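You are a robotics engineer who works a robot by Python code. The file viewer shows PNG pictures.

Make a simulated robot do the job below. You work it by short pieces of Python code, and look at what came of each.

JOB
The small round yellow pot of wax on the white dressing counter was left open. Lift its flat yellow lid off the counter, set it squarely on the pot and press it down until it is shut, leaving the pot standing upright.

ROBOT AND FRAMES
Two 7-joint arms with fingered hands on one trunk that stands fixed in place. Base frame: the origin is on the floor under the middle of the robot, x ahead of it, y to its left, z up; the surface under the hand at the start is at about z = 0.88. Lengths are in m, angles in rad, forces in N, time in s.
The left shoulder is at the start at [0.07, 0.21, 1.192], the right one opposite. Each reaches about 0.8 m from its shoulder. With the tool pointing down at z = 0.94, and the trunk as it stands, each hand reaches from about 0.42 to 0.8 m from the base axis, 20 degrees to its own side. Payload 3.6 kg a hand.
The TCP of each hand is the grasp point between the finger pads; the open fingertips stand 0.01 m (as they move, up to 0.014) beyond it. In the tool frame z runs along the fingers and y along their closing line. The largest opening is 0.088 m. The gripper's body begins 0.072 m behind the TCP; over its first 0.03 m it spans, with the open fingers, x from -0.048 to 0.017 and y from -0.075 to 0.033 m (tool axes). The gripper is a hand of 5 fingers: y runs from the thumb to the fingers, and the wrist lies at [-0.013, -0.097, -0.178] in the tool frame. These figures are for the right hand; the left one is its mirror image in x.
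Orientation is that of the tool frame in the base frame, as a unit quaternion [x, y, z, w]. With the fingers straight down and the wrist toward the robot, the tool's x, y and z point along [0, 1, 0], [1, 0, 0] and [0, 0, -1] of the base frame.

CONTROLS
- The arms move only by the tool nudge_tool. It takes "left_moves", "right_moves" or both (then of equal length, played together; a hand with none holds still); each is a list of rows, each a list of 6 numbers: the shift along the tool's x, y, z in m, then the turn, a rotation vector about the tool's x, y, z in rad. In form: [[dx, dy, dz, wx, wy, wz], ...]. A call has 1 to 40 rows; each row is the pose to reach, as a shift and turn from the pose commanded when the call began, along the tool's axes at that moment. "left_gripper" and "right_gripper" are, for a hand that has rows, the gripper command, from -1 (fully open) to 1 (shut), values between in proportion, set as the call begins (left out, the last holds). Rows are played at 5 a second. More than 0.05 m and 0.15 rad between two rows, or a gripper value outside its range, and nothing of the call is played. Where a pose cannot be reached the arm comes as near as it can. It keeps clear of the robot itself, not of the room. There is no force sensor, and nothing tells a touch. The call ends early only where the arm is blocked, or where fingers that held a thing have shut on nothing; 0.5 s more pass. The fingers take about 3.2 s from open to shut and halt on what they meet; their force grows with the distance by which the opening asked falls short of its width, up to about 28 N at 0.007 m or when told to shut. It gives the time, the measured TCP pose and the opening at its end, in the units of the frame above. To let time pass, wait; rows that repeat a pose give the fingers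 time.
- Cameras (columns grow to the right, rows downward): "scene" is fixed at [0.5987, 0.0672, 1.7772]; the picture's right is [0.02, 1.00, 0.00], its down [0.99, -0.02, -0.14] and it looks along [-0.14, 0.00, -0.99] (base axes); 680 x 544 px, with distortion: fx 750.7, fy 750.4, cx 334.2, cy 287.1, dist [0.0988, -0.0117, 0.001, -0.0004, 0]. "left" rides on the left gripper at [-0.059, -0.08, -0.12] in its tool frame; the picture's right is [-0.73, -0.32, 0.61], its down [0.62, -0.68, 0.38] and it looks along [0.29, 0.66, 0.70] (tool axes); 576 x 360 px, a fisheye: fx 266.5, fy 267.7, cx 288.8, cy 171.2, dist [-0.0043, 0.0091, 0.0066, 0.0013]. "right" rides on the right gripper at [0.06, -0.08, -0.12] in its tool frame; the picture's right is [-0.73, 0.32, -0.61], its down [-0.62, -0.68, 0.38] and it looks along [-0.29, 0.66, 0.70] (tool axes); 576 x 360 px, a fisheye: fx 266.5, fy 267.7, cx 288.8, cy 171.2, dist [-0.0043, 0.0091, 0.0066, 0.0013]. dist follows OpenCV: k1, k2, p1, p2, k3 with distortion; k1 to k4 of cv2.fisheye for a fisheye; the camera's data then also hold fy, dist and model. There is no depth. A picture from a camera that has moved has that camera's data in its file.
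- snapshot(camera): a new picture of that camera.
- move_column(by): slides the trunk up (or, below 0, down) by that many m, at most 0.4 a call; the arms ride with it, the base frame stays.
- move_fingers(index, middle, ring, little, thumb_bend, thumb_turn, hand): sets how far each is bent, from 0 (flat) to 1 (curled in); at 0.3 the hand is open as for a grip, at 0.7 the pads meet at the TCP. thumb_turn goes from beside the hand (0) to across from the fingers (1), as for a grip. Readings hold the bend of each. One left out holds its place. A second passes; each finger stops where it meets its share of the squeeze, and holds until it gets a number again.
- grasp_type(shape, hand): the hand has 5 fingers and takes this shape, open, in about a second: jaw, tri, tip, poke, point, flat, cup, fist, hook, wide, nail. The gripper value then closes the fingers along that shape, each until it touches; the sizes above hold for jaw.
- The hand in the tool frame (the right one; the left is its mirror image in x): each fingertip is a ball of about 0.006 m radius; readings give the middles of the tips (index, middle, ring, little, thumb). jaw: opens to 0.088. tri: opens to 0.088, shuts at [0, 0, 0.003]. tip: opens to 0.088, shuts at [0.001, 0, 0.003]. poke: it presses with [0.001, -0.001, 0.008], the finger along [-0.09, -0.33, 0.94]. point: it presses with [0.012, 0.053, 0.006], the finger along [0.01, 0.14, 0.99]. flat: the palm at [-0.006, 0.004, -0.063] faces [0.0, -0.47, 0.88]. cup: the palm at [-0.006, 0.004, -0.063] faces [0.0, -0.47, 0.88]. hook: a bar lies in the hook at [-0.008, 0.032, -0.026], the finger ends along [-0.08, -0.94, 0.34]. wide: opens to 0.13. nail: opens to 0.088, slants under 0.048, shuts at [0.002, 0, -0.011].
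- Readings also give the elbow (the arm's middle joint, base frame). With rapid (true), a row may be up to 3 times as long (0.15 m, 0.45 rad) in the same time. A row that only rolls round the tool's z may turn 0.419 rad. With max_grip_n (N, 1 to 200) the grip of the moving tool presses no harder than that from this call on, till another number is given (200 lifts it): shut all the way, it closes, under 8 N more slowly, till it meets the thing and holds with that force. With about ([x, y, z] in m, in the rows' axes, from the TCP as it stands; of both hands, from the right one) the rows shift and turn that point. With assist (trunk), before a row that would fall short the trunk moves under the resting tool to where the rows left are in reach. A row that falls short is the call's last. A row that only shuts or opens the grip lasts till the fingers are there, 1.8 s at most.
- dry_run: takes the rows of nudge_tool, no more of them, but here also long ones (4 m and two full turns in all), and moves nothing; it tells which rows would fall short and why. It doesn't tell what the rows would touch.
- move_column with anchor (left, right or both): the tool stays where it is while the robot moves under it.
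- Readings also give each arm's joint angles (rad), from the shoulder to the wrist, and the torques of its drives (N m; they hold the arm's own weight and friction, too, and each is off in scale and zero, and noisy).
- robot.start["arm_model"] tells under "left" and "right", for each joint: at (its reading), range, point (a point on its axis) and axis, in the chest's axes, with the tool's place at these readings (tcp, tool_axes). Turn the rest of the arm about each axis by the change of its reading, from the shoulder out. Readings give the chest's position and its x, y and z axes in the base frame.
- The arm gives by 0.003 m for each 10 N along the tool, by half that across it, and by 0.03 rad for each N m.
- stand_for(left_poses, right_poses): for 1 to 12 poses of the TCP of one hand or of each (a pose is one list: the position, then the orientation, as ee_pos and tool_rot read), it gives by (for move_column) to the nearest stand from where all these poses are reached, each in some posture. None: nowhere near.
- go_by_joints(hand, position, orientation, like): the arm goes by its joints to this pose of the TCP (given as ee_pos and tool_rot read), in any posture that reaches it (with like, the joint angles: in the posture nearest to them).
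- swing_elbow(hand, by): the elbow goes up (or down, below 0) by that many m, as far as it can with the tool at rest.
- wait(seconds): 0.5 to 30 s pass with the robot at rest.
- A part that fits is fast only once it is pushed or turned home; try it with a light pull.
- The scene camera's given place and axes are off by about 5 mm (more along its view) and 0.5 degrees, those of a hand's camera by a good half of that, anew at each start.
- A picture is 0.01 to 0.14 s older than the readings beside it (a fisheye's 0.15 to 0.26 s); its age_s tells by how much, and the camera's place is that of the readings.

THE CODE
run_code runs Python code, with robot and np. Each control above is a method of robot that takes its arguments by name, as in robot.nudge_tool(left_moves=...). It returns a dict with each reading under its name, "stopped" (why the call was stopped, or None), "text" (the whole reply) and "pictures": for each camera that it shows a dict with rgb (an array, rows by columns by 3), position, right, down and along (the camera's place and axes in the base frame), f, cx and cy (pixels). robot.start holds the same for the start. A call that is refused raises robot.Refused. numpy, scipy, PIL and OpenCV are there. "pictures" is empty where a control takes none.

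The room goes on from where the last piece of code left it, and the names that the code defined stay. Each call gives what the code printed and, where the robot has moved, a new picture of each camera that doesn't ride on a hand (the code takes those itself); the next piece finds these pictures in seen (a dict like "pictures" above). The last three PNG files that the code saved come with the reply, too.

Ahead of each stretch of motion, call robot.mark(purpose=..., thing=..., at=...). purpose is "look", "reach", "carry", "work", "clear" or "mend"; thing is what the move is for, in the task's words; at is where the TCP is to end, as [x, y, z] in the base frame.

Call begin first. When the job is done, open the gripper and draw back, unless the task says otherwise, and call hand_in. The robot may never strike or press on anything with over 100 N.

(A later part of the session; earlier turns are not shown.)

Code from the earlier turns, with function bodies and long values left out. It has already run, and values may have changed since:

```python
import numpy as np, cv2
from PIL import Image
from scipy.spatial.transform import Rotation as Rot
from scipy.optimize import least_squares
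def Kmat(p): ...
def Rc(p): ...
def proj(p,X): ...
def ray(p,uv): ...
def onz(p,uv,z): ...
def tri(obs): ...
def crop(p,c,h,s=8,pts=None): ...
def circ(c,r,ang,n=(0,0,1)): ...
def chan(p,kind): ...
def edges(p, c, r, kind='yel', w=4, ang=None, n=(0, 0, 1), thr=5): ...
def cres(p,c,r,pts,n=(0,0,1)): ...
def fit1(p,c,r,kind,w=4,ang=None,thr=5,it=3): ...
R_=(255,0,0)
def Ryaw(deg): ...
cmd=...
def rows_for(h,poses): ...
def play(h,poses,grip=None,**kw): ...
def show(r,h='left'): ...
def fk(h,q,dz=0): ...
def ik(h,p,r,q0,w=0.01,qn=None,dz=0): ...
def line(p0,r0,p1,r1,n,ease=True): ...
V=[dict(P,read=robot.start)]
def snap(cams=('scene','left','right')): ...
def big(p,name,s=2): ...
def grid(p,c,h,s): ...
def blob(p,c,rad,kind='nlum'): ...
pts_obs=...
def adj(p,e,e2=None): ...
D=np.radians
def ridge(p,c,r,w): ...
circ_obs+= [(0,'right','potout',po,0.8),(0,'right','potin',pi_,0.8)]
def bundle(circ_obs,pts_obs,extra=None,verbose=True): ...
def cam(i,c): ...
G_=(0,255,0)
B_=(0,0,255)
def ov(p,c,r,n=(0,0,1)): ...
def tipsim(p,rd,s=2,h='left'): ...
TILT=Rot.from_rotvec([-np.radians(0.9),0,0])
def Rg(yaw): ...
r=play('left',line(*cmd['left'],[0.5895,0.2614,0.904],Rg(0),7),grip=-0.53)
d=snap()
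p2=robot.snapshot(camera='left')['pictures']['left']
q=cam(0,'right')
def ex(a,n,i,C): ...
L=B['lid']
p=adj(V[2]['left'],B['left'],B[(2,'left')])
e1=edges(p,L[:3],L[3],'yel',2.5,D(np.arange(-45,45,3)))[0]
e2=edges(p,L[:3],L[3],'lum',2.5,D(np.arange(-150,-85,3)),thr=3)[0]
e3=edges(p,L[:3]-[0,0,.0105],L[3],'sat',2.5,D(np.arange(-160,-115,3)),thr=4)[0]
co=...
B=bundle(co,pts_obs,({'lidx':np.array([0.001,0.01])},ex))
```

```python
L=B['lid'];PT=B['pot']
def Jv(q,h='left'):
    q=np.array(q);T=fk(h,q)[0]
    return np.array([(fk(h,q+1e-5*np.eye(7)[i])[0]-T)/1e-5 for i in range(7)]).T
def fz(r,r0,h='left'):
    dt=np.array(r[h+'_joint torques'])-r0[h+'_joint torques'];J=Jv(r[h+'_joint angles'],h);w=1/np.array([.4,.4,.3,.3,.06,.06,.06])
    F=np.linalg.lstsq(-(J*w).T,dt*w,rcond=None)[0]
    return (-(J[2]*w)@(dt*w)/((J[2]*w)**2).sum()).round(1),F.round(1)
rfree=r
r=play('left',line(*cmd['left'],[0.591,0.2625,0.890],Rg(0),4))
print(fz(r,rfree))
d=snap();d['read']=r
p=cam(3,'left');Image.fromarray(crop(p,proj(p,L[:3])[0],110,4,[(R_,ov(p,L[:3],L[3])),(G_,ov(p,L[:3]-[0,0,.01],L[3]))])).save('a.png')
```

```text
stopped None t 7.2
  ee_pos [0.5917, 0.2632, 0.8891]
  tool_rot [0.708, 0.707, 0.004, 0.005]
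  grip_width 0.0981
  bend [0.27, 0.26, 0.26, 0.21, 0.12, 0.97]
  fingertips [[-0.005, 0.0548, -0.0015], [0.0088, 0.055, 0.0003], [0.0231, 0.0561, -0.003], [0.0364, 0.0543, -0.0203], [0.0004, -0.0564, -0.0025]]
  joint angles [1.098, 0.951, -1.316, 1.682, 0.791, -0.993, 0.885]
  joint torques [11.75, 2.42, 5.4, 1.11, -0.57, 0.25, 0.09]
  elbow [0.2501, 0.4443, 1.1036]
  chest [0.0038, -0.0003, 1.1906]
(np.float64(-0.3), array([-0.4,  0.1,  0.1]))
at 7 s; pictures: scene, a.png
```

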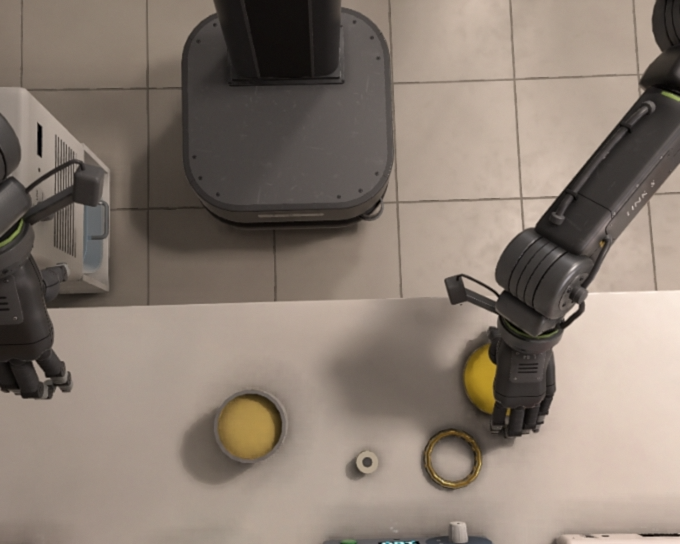

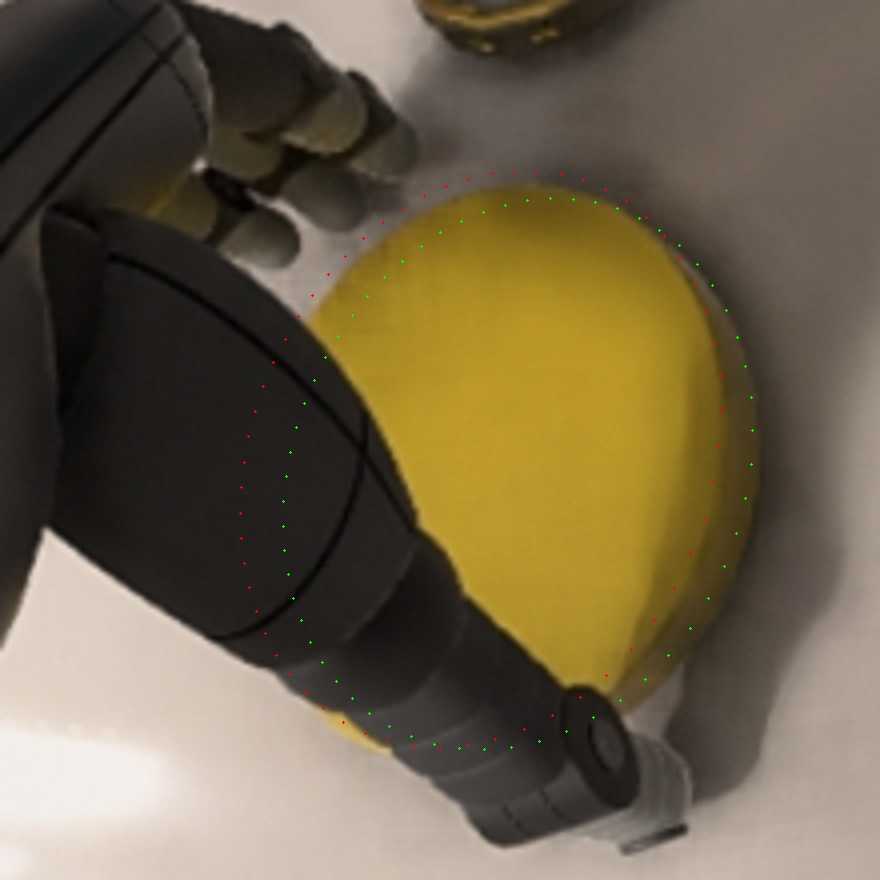

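```python
rfree=r
r=play('left',[tuple(cmd['left'])]*3,grip=-0.17,max_grip_n=16)
print(fz(r,rfree))
d=snap();d['read']=r
p=cam(4,'left');Image.fromarray(crop(p,proj(p,L[:3])[0],110,4,[(R_,ov(p,L[:3],L[3])),(G_,ov(p,L[:3]-[0,0,.01],L[3]))])).save('a.png')
p=cam(4,'right');Image.fromarray(crop(p,(40,45),45,8,[(R_,ov(p,L[:3],L[3])),(G_,ov(p,L[:3]-[0,0,.01],L[3]))])).save('b.png')
```

```text
stopped None t 9.3
  ee_pos [0.5906, 0.2633, 0.8903]
  tool_rot [0.708, 0.707, 0.004, 0.004]
  grip_width 0.0791
  bend [0.35, 0.32, 0.36, 0.39, 0.35, 0.98]
  fingertips [[-0.0043, 0.0453, 0.0031], [0.0103, 0.0473, 0.0029], [0.0228, 0.0435, 0.0], [0.036, 0.0407, -0.0128], [0.0004, -0.0457, 0.0016]]
  joint angles [1.1, 0.949, -1.316, 1.681, 0.794, -0.995, 0.883]
  joint torques [11.28, 2.52, 5.08, 0.94, -0.54, 0.12, 0.05]
  elbow [0.2524, 0.4437, 1.1062]
  chest [0.0034, -0.0004, 1.1906]
(np.float64(1.1), array([ 0.3, -0.3,  0.7]))
at 9 s; pictures: scene, a.png, b.png
```

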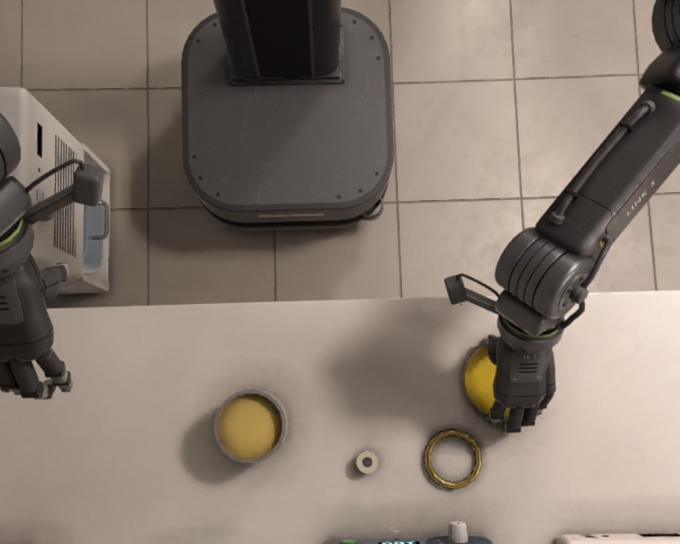

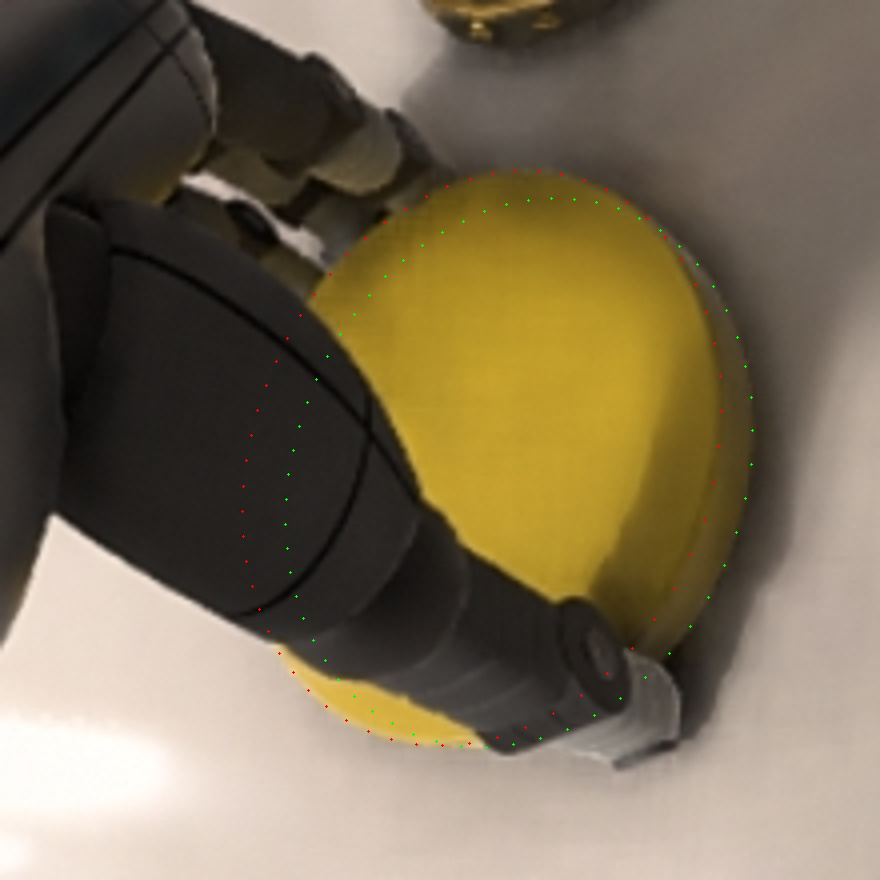

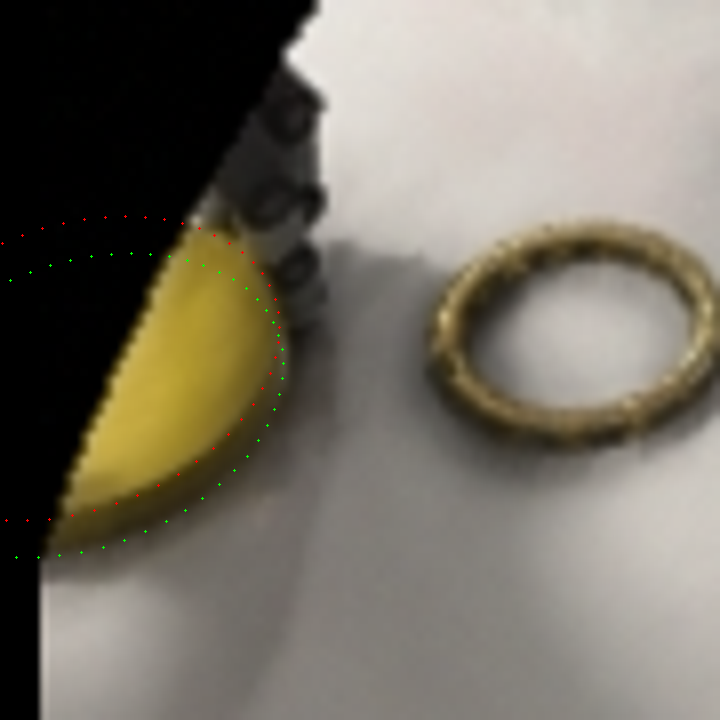

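```python
robot.mark(purpose='carry',thing='flat yellow lid',at=[0.632,-0.025,0.936])
p0=cmd['left'][0].copy()
r=play('left',[(p0+[0,0,z],Rg(0)) for z in (0.003,0.009,0.017,0.026,0.034)])
d=snap();d['read']=r
p=cam(4,'left');q=dict(p,rgb=d['left']['rgb']);Image.fromarray(crop(q,proj(p,L[:3])[0],110,4,[(R_,ov(p,L[:3],L[3])),(G_,ov(p,L[:3]-[0,0,.01],L[3]))])).save('a.png')
for yaw in (-30,-45,-60):
    poses=line(*cmd['left'],[0.632,-0.025,0.96],Rg(yaw),14)+[([0.632,-0.025,0.915],Rg(yaw))]
    print(robot.dry_run(left_moves=rows_for('left',poses))['text'])
```

```text
stopped None t 10.8
  ee_pos [0.591, 0.2623, 0.9253]
  tool_rot [0.708, 0.707, 0.004, 0.005]
  grip_width 0.079
  bend [0.34, 0.32, 0.35, 0.39, 0.35, 0.98]
  fingertips [[-0.0043, 0.0453, 0.0031], [0.0089, 0.0471, 0.0037], [0.0228, 0.0435, 0.0], [0.036, 0.0407, -0.0128], [0.0007, -0.0459, 0.0022]]
  joint angles [1.175, 0.974, -1.316, 1.728, 0.855, -1.058, 0.869]
  joint torques [12.59, 2.84, 5.77, 1.28, -0.44, 0.17, 0.04]
  elbow [0.2532, 0.4512, 1.122]
  chest [0.0037, -0.0003, 1.1902]
every row is in reach
left fingertips at the last pose, as now bent (base frame): [[0.669, -0.052, 0.913], [0.677, -0.041, 0.913], [0.682, -0.027, 0.916], [0.685, -0.014, 0.929], [0.593, -0.001, 0.912]]
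every row is in reach
left fingertips at the last pose, as now bent (base frame): [[0.66, -0.06, 0.913], [0.672, -0.052, 0.913], [0.679, -0.04, 0.916], [0.686, -0.028, 0.929], [0.6, 0.008, 0.912]]
every row is in reach
left fingertips at the last pose, as now bent (base frame): [[0.65, -0.067, 0.913], [0.663, -0.061, 0.913], [0.674, -0.052, 0.916], [0.684, -0.042, 0.929], [0.61, 0.015, 0.912]]
at 11 s; pictures: scene, a.png
```

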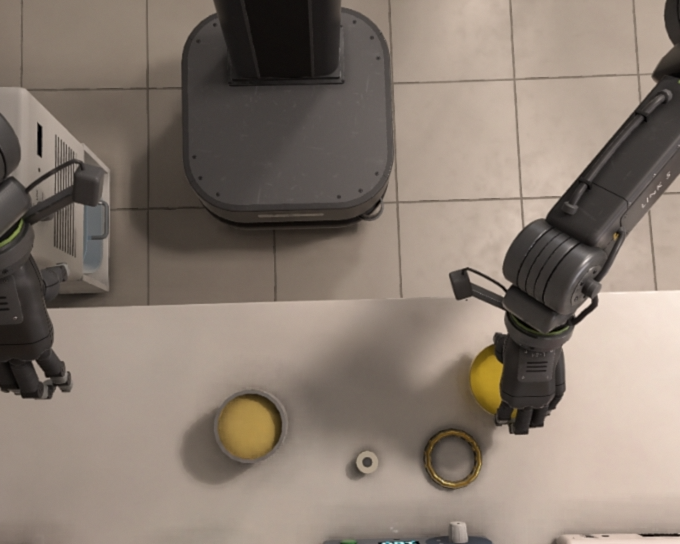

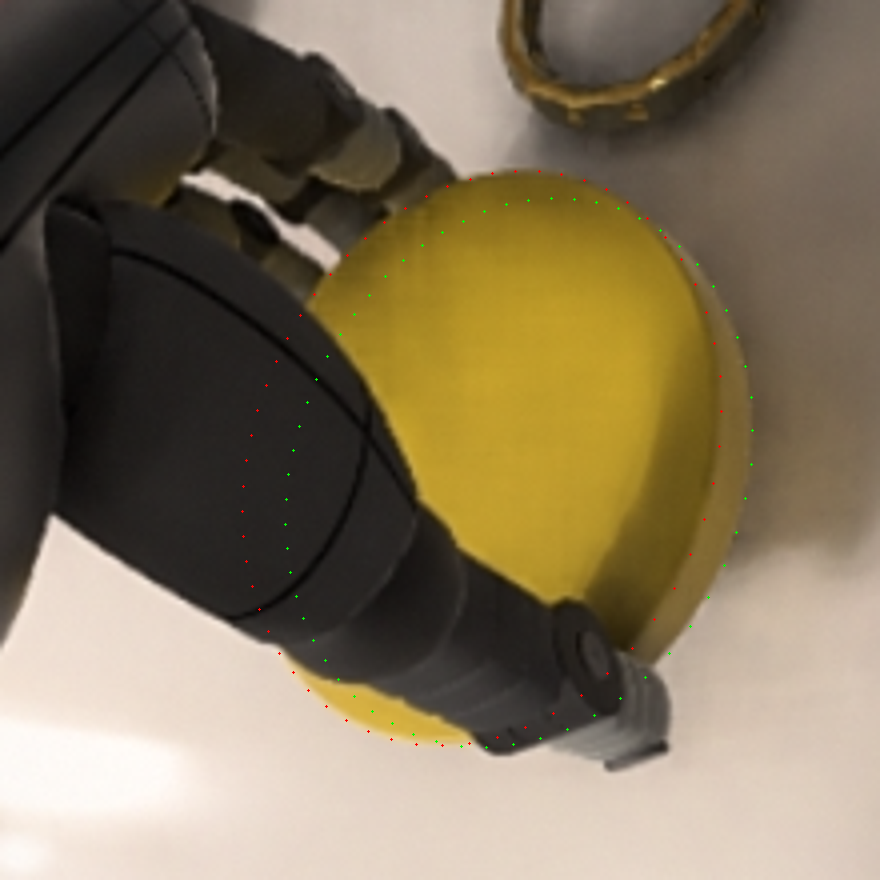

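```python
YAW=-45
lid_t=Rg(0).inv().apply(L[:3]-np.array(V[4]['read']['left_ee_pos']));print(lid_t)
tgt=np.array([0.6345,-0.0218,0])-Rg(YAW).apply(lid_t);tgt[2]=0.962
p0=cmd['left'][0].copy();n=14
poses=line(p0,Rg(0),tgt,Rg(YAW),n)
for i,(pp,rr) in enumerate(poses):
    s=(i+1)/n;pp[2]=p0[2]+(tgt[2]-p0[2])*np.sin(s*np.pi/2)+0.018*np.sin(np.pi*s)
r=play('left',poses)
d=snap();d['read']=r
p=cam(6,'left');Lw=Rot.from_quat(r['left_tool_rot']).apply(lid_t)+r['left_ee_pos']
Image.fromarray(crop(p,proj(p,Lw)[0]+[20,10],120,4,[(R_,ov(p,Lw,L[3])),(G_,ov(p,PT[:3],PT[4]))])).save('a.png')
p=cam(6,'right');Image.fromarray(crop(p,proj(p,Lw)[0]+[0,10],65,7,[(R_,ov(p,Lw,L[3])),(G_,ov(p,PT[:3],PT[4]))])).save('b.png')
p=cam(6,'scene');Image.fromarray(crop(p,proj(p,Lw)[0],65,7,[(R_,ov(p,Lw,L[3])),(G_,ov(p,PT[:3],PT[4]))])).save('c.png')
```

```text
[ 0.0049  0.0003 -0.0024]
stopped None t 14.9
  ee_pos [0.6302, -0.024, 0.9629]
  tool_rot [0.923, 0.384, 0.005, 0.006]
  grip_width 0.079
  bend [0.34, 0.32, 0.35, 0.39, 0.35, 0.98]
  fingertips [[-0.0043, 0.0453, 0.0031], [0.0089, 0.0471, 0.0037], [0.0228, 0.0435, 0.0], [0.036, 0.0407, -0.0128], [0.0004, -0.0462, 0.0018]]
  joint angles [1.332, 0.29, -1.34, 1.243, 1.199, -0.988, 0.159]
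  joint torques [15.44, -0.52, 5.27, 1.11, -0.17, 0.36, 0.03]
  elbow [0.3655, 0.2686, 1.1289]
  chest [0.0042, 0.0, 1.1928]
at 15 s; pictures: scene, a.png, b.png, c.png
```

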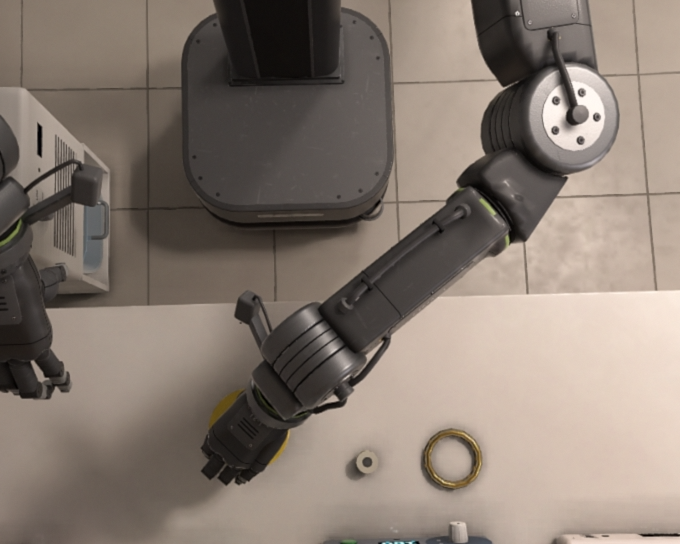

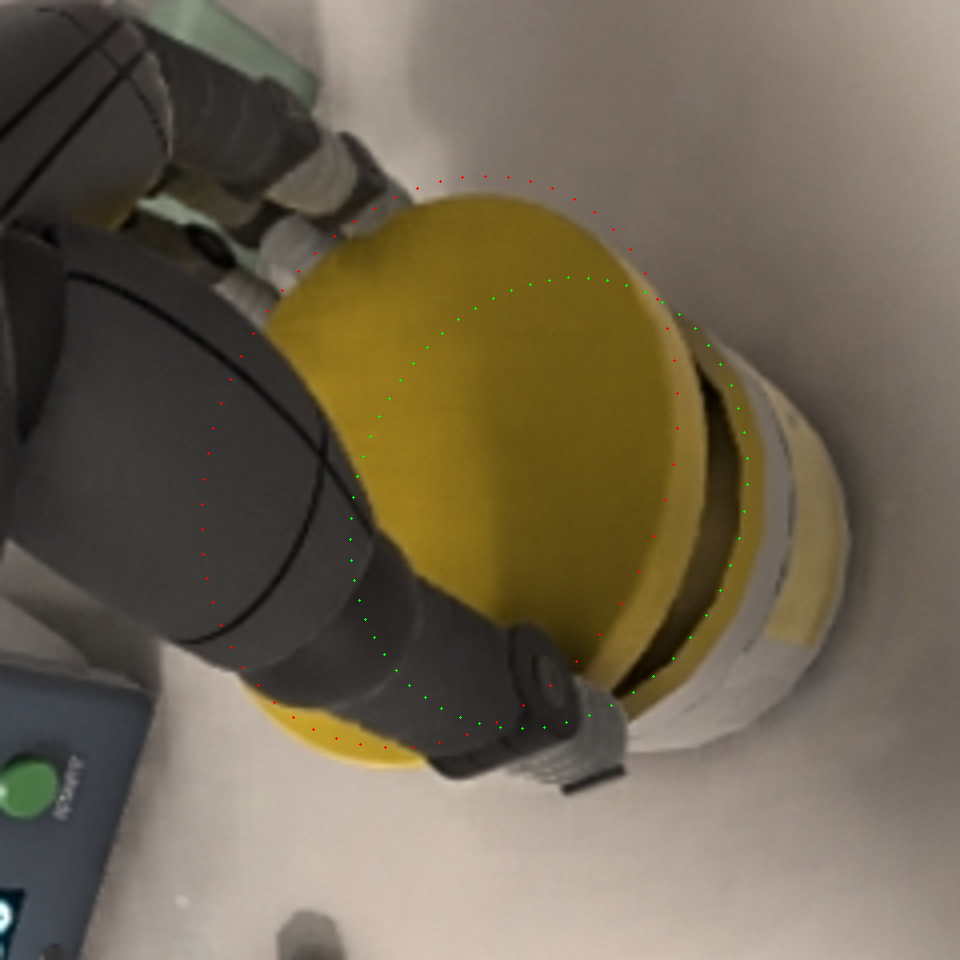

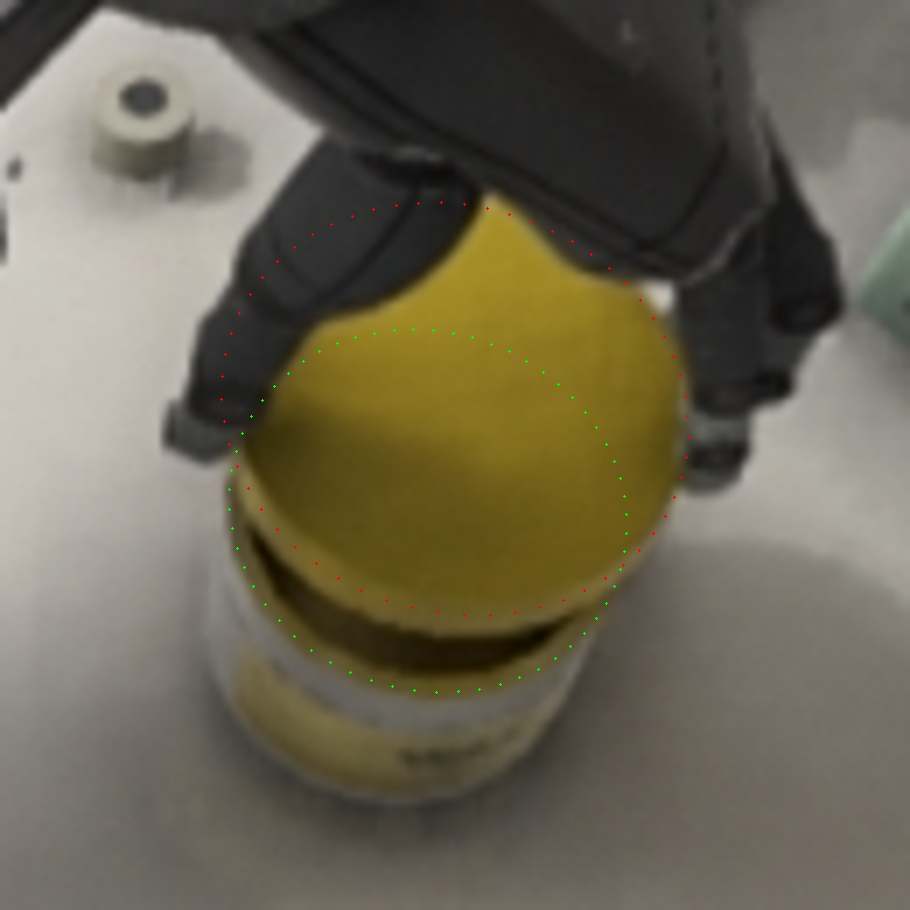

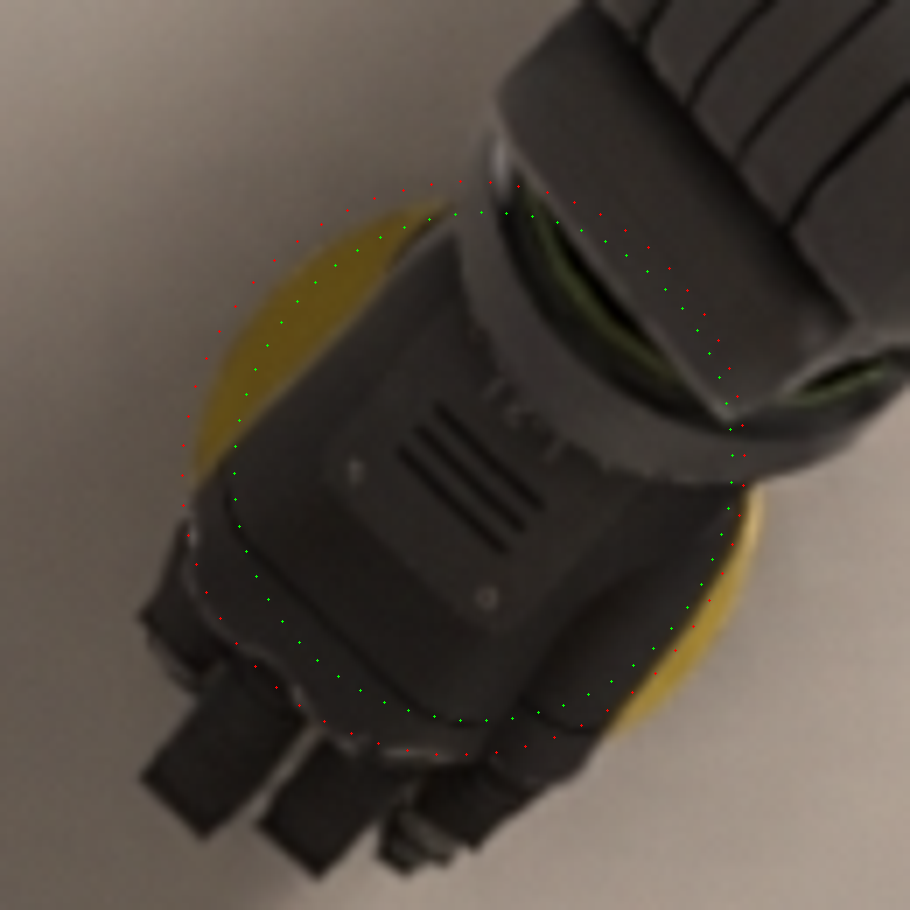

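```python
for i in (2,3,4,5,6):
    rd=V[i]['read'];R=Rot.from_quat(rd['left_tool_rot']);p=V[i]['left']
    print(i,R.inv().apply(p['position']-rd['left_ee_pos']),R.inv().apply(p['along']),V[i]['right']['position'],V[i]['right']['along'])
d=snap();d['read']=r
print(d['left']['position'],V[6]['left']['position'])
Image.fromarray(np.hstack([grid(V[i]['left'],(320,230),100,3) for i in (4,5,7)])).save('a.png')
big(V[7]['left'],'l.png');big(V[7]['right'],'r.png')
```

```text
2 [-0.0593 -0.0784 -0.1209] [0.2901 0.6563 0.6965] [ 0.4578 -0.1036  1.2357] [ 0.6556 -0.2917 -0.6966]
3 [-0.0579 -0.0804 -0.12  ] [0.2902 0.6557 0.697 ] [ 0.4578 -0.1036  1.2357] [ 0.6556 -0.2916 -0.6965]
4 [-0.0587 -0.0792 -0.1196] [0.2871 0.6564 0.6977] [ 0.4575 -0.1037  1.2357] [ 0.6557 -0.2916 -0.6965]
5 [-0.0589 -0.08   -0.1209] [0.2897 0.6566 0.6964] [ 0.4577 -0.1036  1.2358] [ 0.6557 -0.2916 -0.6965]
6 [-0.0569 -0.0819 -0.119 ] [0.2867 0.658  0.6962] [ 0.4568 -0.1058  1.2352] [ 0.6556 -0.2908 -0.6969]
[ 0.5304 -0.0058  1.0804] [ 0.5304 -0.0058  1.0804]
at 15 s; pictures: a.png, l.png, r.png
```

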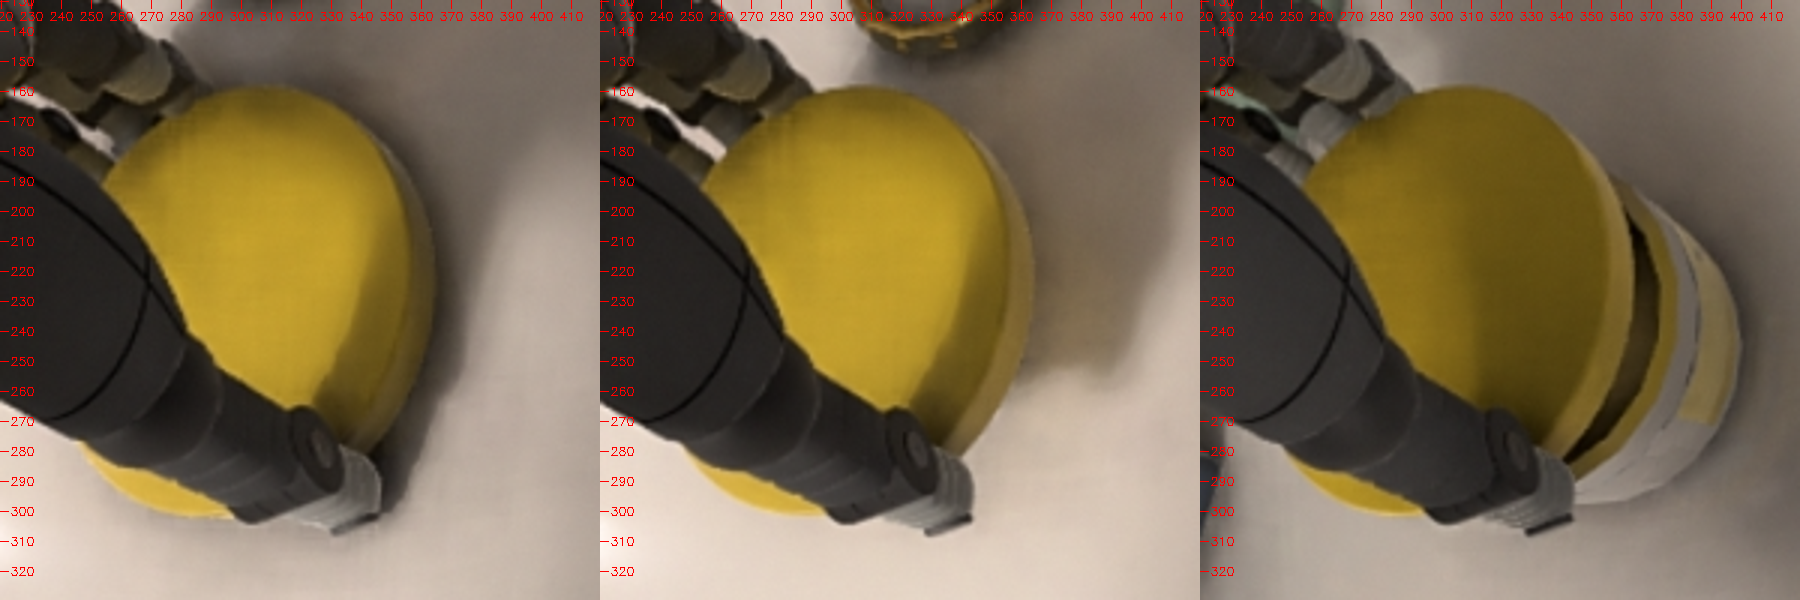

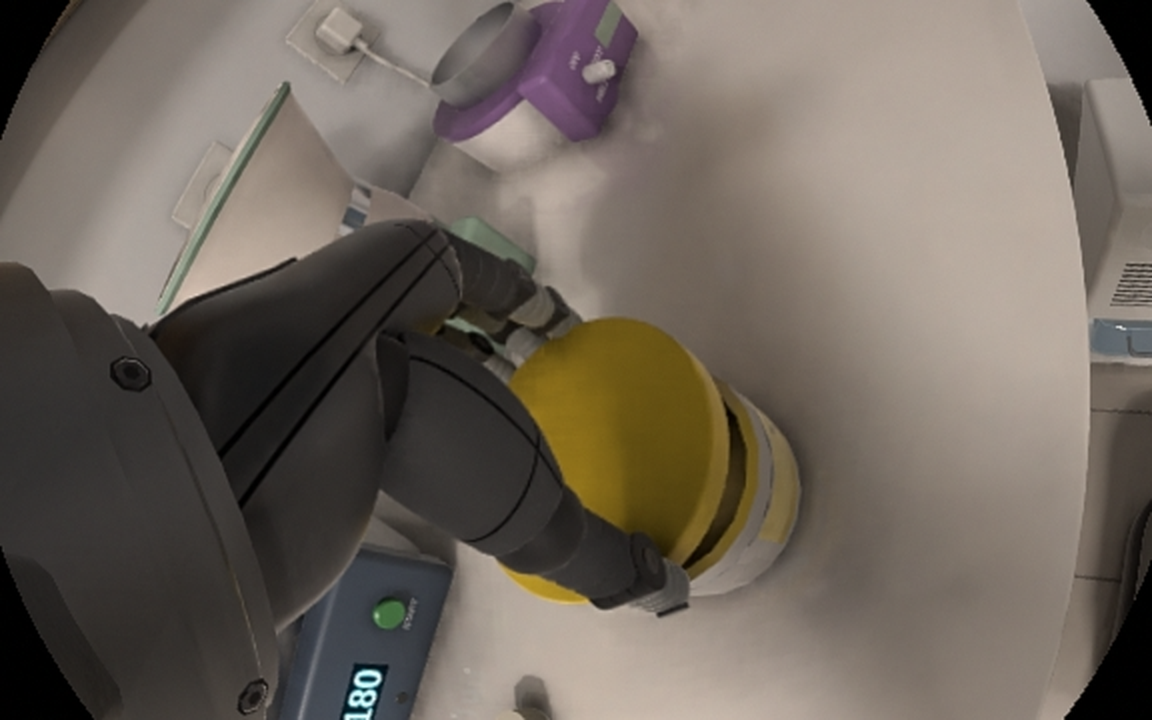

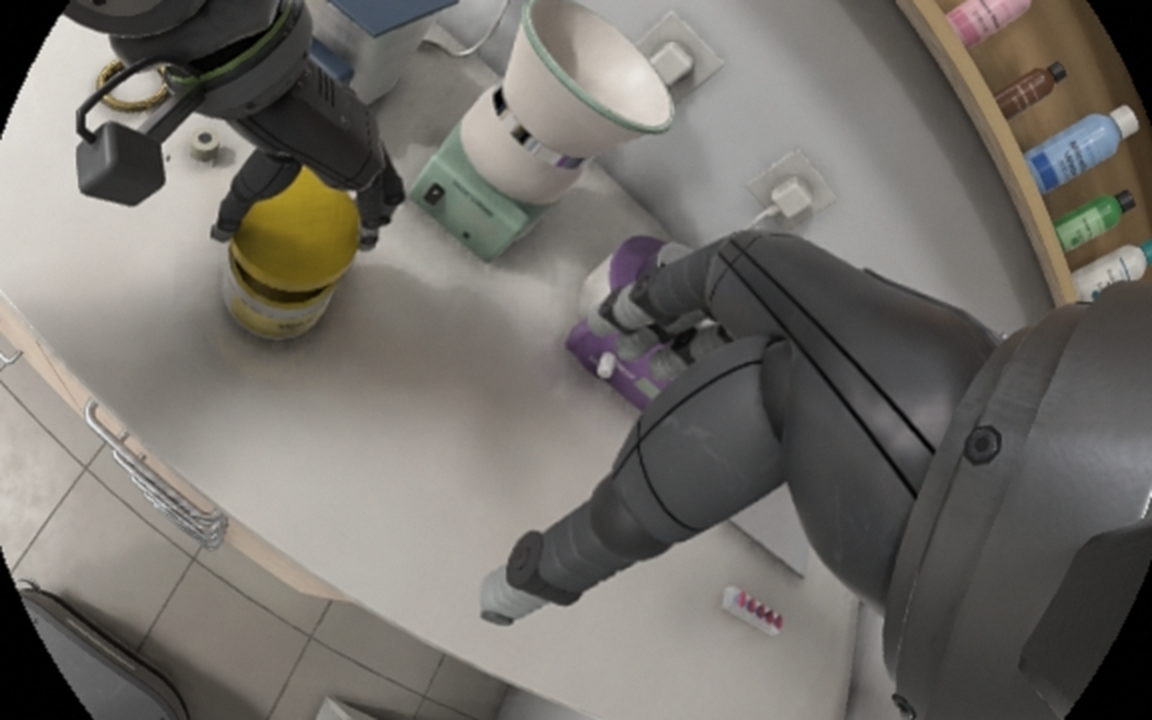

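```python
def avg(c,n=4):
    ps=[robot.snapshot(camera=c)['pictures'][c] for _ in range(n)]
    return dict(ps[-1],rgb=np.mean([p['rgb'] for p in ps],0).round().astype(np.uint8))
def fitxy(p,c,r,spec,w=4,free_z=False):
    c=np.array(c,float)
    for it in range(3):
        pts=np.vstack([e for e in [edges(p,c,r,k,w if it==0 else 2,D(a),thr=th)[0] for k,a,th in spec] if len(e)])
        k=3 if free_z else 2
        s=least_squares(lambda x:cres(p,np.r_[x,c[k:]],r,pts),c[:k],x_scale=1e-3,loss='soft_l1',f_scale=.3);c[:k]=s.x
    return c,pts,s.fun.std()
ps=adj(avg('scene'),B['scene']);pl=adj(avg('left'),B['left']);pr=adj(avg('right'),B['right'])
ar=np.arange
cs,e,sd=fitxy(ps,Lw+[.002,.002,-.001],L[3],[('yel',ar(-170,-100,3),3),('yel',ar(40,78,3),3)]);print('scene lid',cs,sd)
for i in range(6): print('scene pot',fitxy(cam(i,'scene'),PT[:3],PT[3],[('blue',ar(0,360,5),3)],2)[::2])
a=crop(ps,proj(ps,cs)[0],50,6,[(R_,ov(ps,cs,L[3])),(G_,e)])
cl,e,sd=fitxy(pl,cs,L[3],[('yel',ar(-110,-55,3),3),('yel',ar(-40,-10,3),3),('yel',ar(65,100,3),3),('nlum',ar(-200,-130,3),1.5)],6,True);print('left lid',cl,sd)
cp,e2,sd=fitxy(pl,PT[:3]+[-.002,0,0],PT[4],[('yel',ar(-205,-135,3),3)],5);print('left pot outer',cp,sd)
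cp2,e3,sd=fitxy(pl,cp,PT[3],[('nlum',ar(-200,-145,3),2)],3);print('left pot inner',cp2,sd)
b=crop(pl,(330,230),75,4,[(R_,ov(pl,cl,L[3])),(G_,e),(B_,ov(pl,cp,PT[4])),(G_,e2),(G_,e3)])
cr,e,sd=fitxy(pr,cs-[0,0,.01],L[3],[('lum',ar(-200,-130,3),3)],3);print('right lid bottom',cr,sd)
cq,e2,sd=fitxy(pr,PT[:3],PT[3],[('nlum',ar(-200,-130,3),3)],2);print('right pot inner',cq,sd)
c=crop(pr,(143,125),50,6,[(R_,ov(pr,cr,L[3])),(G_,e),(B_,ov(pr,cq,PT[3])),(G_,e2)])
Image.fromarray(np.hstack([a,b,c])).save('a.png');print(cmd['left'][0],Lw)
```

```text
scene lid [ 0.6366 -0.0185  0.9643] 0.20565991762600633
scene pot (array([ 0.6352, -0.0216,  0.9298]), np.float64(0.24538716194440954))
scene pot (array([ 0.6353, -0.0216,  0.9298]), np.float64(0.27883225430379566))
scene pot (array([ 0.6353, -0.0216,  0.9298]), np.float64(0.304862259542335))
scene pot (array([ 0.6353, -0.0217,  0.9298]), np.float64(0.2913532324869239))
scene pot (array([ 0.6353, -0.0217,  0.9298]), np.float64(0.2917176995646537))
scene pot (array([ 0.6353, -0.0216,  0.9298]), np.float64(0.2773356002564085))
left lid [ 0.6341 -0.0179  0.9643] 0.37716871538863056
left pot outer [ 0.6317 -0.0198  0.9298] 0.24041305503012161
left pot inner [ 0.6318 -0.0197  0.9298] 0.2834876424592273
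right lid bottom [ 0.636  -0.0203  0.9543] 0.11472989901870781
right pot inner [ 0.6342 -0.0218  0.9298] 0.15047791025918164
[ 0.6309 -0.025   0.962 ] [ 0.6338 -0.0208  0.9653]
at 15 s; pictures: a.png
```

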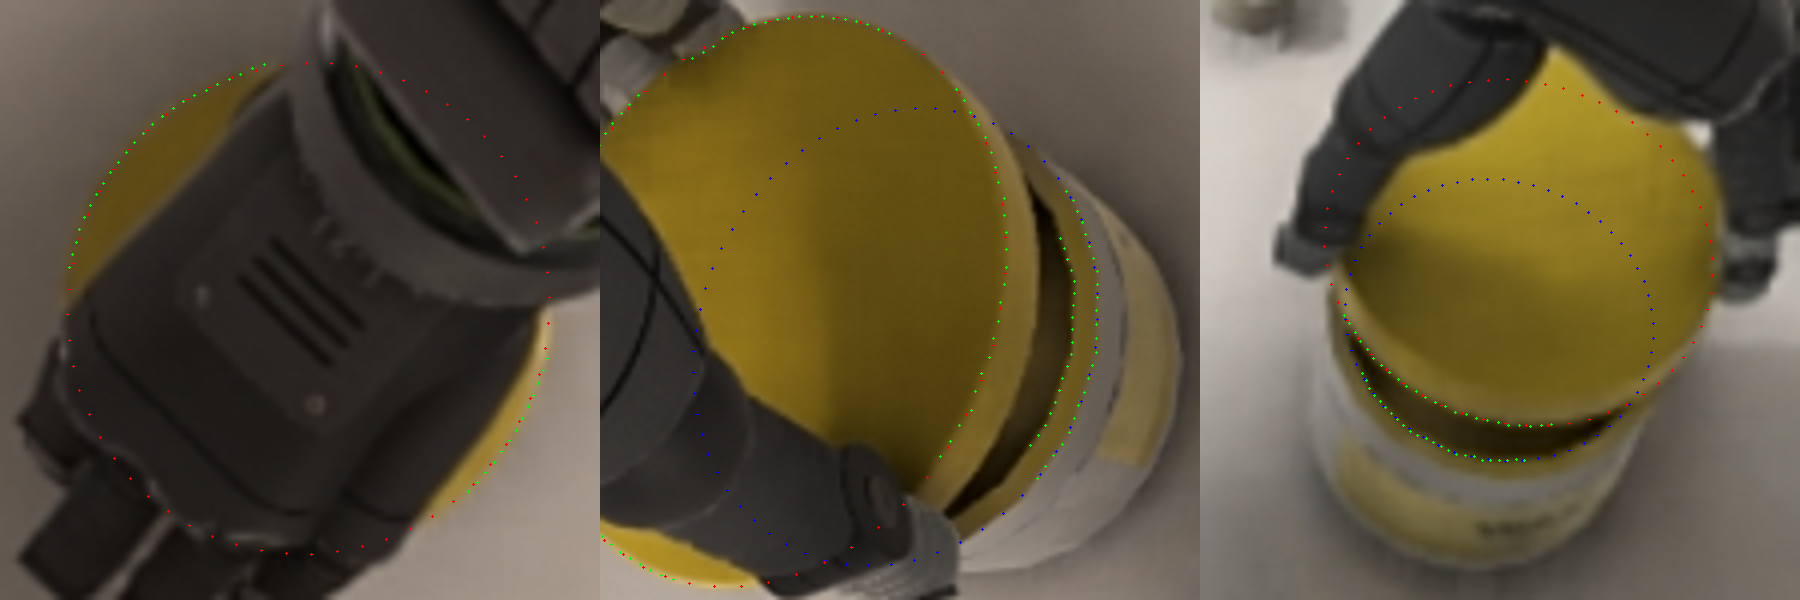

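```python
t=cmd['left'][0]+[-0.0014,-0.0020,0];t[2]=0.940
r=play('left',line(*cmd['left'],t,Rg(YAW),5))
rfree=r
def measure(zl,name='a.png'):
    global ps,pl,pr
    ps=adj(avg('scene'),B['scene']);pl=adj(avg('left'),B['left']);pr=adj(avg('right'),B['right'])
    cs,e,sd=fitxy(ps,[PT[0],PT[1],zl],L[3],[('yel',ar(-170,-100,3),3),('yel',ar(40,78,3),3)]);print('scene lid',cs,'off',cs[:2]-PT[:2],sd)
    a=crop(ps,proj(ps,cs)[0],50,6,[(R_,ov(ps,cs,L[3])),(G_,e)])
    cl,e,sd=fitxy(pl,cs,L[3],[('yel',ar(-110,-55,3),3),('yel',ar(-40,-10,3),3),('yel',ar(65,100,3),3),('nlum',ar(-200,-130,3),1.5)],6,True);print('left lid',cl,sd,'in cam',(cl-pl['position'])@Rc(pl))
    b=crop(pl,(335,230),75,4,[(G_,e)])
    c=crop(pr,(143,130),50,6)
    Image.fromarray(np.hstack([a,b,c])).save(name)
    return cs,cl
pl_prev,cl_prev,cp_prev,pr_prev=pl,cl,cp,pr
print('before, in cam',(cl-pl['position'])@Rc(pl))
cs,cl=measure(0.9423)
Image.fromarray(np.hstack([grid(pl_prev,(360,240),75,6),grid(pl,(360,240),75,6)])).save('b.png')
```

```text
stopped None t 16.3
  ee_pos [0.629, -0.0271, 0.9422]
  tool_rot [0.923, 0.384, 0.005, 0.006]
  grip_width 0.0789
  bend [0.34, 0.32, 0.35, 0.39, 0.36, 0.98]
  fingertips [[-0.0043, 0.0453, 0.0031], [0.0089, 0.0471, 0.0037], [0.0235, 0.0448, 0.0011], [0.036, 0.0407, -0.0128], [0.0004, -0.0462, 0.0018]]
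  joint angles [1.297, 0.276, -1.351, 1.222, 1.173, -0.953, 0.157]
  joint torques [15.24, -1.52, 5.0, 1.06, -0.31, 0.43, 0.09]
  elbow [0.3623, 0.2696, 1.1182]
  chest [0.0043, -0.0001, 1.1928]
before, in cam [-0.0008  0.0313  0.1504]
scene lid [ 0.6355 -0.0228  0.9423] off [ 0.0003 -0.0012] 0.21556197367705718
left lid [ 0.6322 -0.0222  0.9432] 0.43375360533244445 in cam [-0.0005  0.031   0.1501]
at 16 s; pictures: scene, a.png, b.png
```

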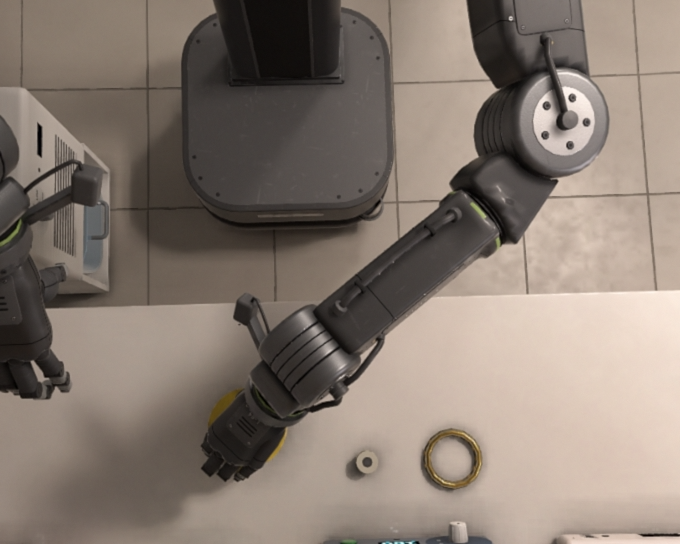

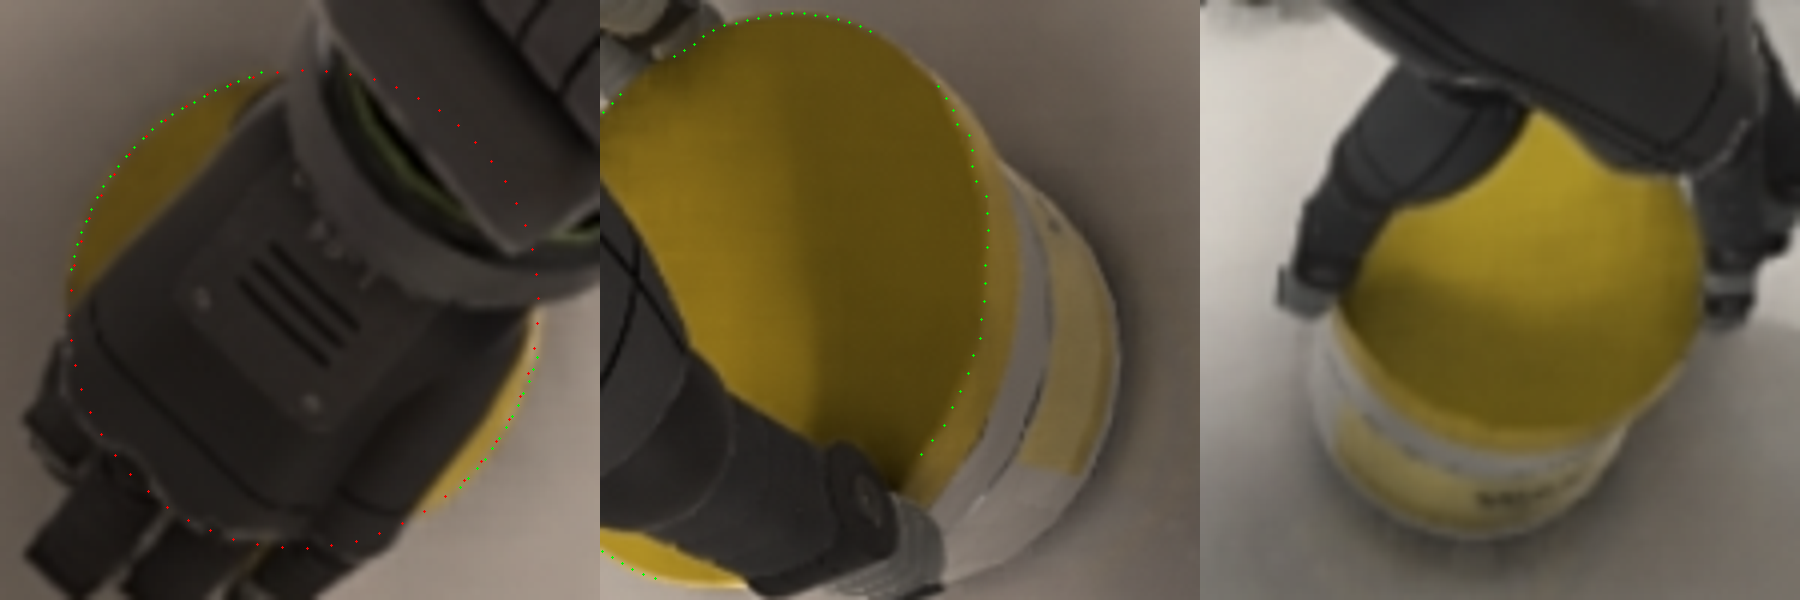

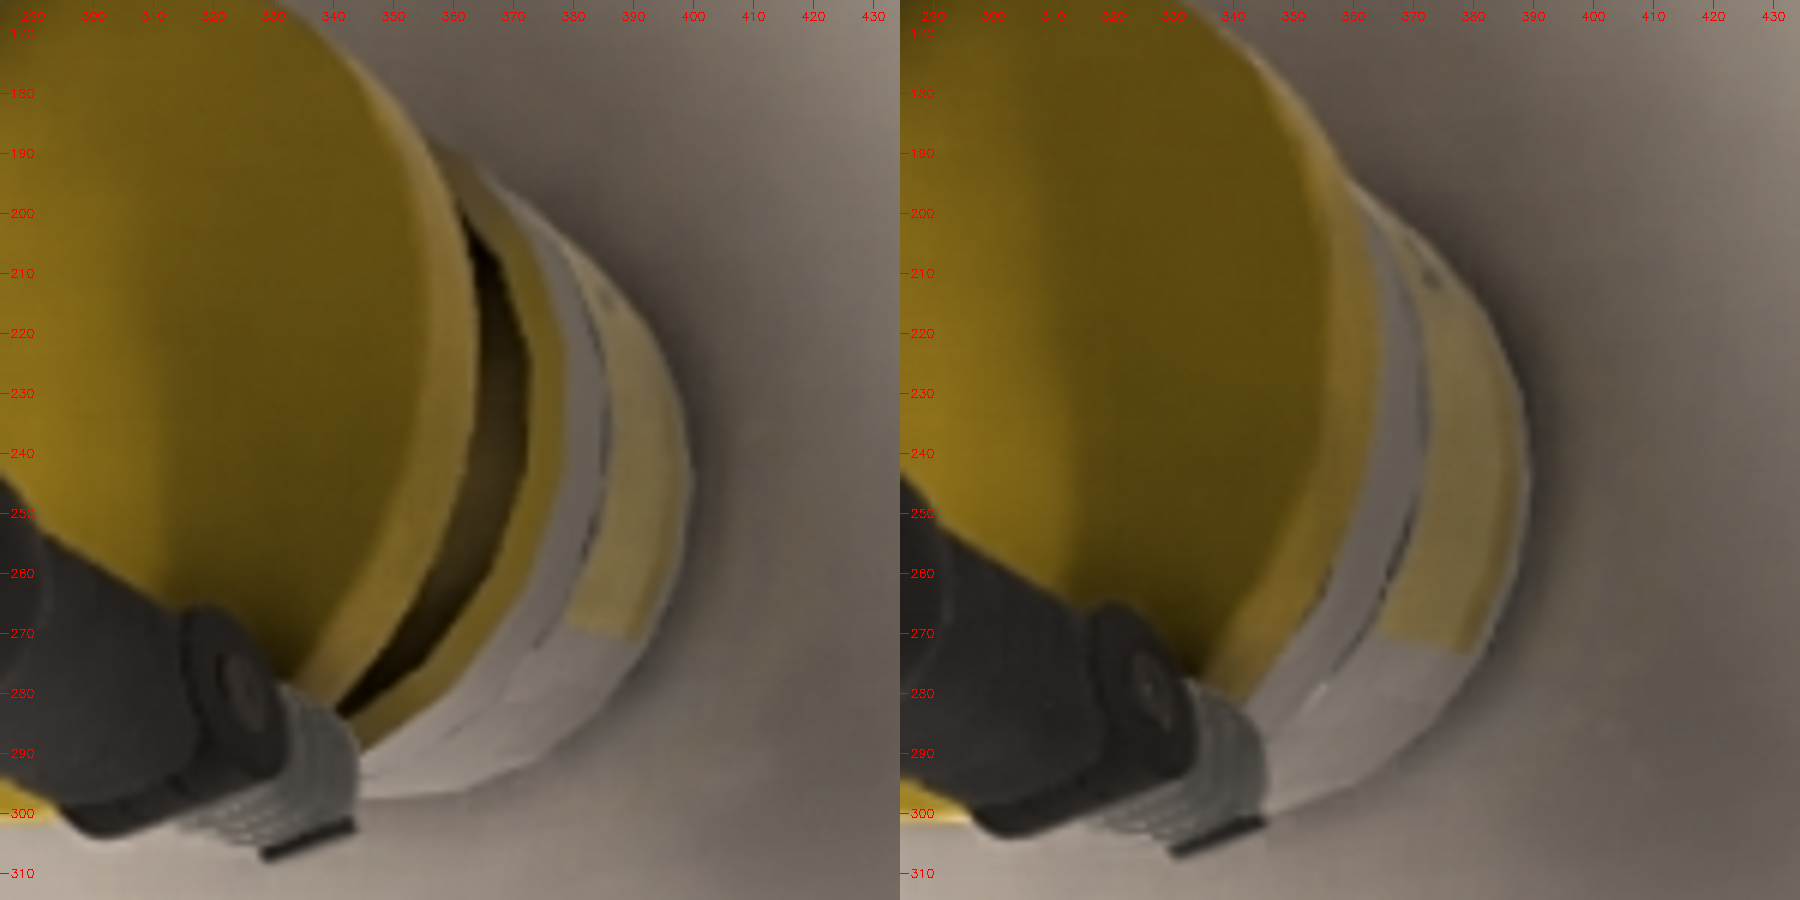

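```python
print(fz(r,V[6]['read']))
def fitr(p,c,r,spec,w=4):
    c=np.array(c,float)
    for it in range(3):
        pts=np.vstack([e for e in [edges(p,c,r,k,w if it==0 else 2,D(a),thr=th)[0] for k,a,th in spec] if len(e)])
        s=least_squares(lambda x:cres(p,[x[0],x[1],c[2]],x[2],pts),[c[0],c[1],r],x_scale=1e-3,loss='soft_l1',f_scale=.3);c[:2]=s.x[:2];r=s.x[2]
    return c,r,pts,s.fun.std()
ims=[]
for p,c_l in [(pl_prev,cl_prev),(pl,cl)]:
    c,e,sd=fitxy(p,[0.632,-0.02,0.884],0.040,[('lum',ar(-235,-140,3),2)],5);print('base',c,sd,'lid off',(c_l-c)[:2],fitr(p,c,0.04,[('lum',ar(-235,-140,3),2)])[:2])
    ims.append(crop(p,(350,240),75,4,[(R_,ov(p,c,.04)),(G_,e)]))
for p,z in [(pr_prev,0.9643),(pr,0.9432)]:
    c,e,sd=fitxy(p,[0.634,-0.022,0.884],0.040,[('lum',ar(-200,-110,3),2)],3)
    c2,e2,sd2=fitxy(p,[0.635,-0.022,z],L[3],[('yel',ar(-70,-15,3),2),('nlum',ar(-215,-150,3),1.5)],3);print('right base',c,'lid',c2,'off',(c2-c)[:2],sd,sd2)
    ims.append(crop(p,(143,130),50,6,[(R_,ov(p,c2,L[3])),(G_,e),(G_,e2)]))
Image.fromarray(np.vstack([np.hstack(ims[:2]),np.hstack(ims[2:])])).save('a.png')
print(fk('left',V[6]['read']['left_joint angles'])[0],fk('left',r['left_joint angles'])[0])
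```

```text
(np.float64(-0.1), array([-1.2,  0.9,  1.3]))
base [ 0.6319 -0.0198  0.884 ] 0.22021270397000056 lid off [0.0022 0.0019] (array([ 0.631 , -0.0197,  0.884 ]), np.float64(0.03919415439707604))
base [ 0.6311 -0.0206  0.884 ] 0.22841506325431676 lid off [ 0.0011 -0.0017] (array([ 0.6298, -0.0204,  0.884 ]), np.float64(0.03883541325414466))
right base [ 0.6336 -0.0221  0.884 ] lid [ 0.6367 -0.0188  0.9643] off [0.0031 0.0034] 0.11621317225598957 0.4689048860753985
right base [ 0.6336 -0.0223  0.884 ] lid [ 0.6356 -0.0219  0.9432] off [0.002  0.0003] 0.10907208641380907 0.33438233361668573
[ 0.6276 -0.0226  0.9654] [ 0.6271 -0.0262  0.9438]
at 16 s; pictures: a.png
```

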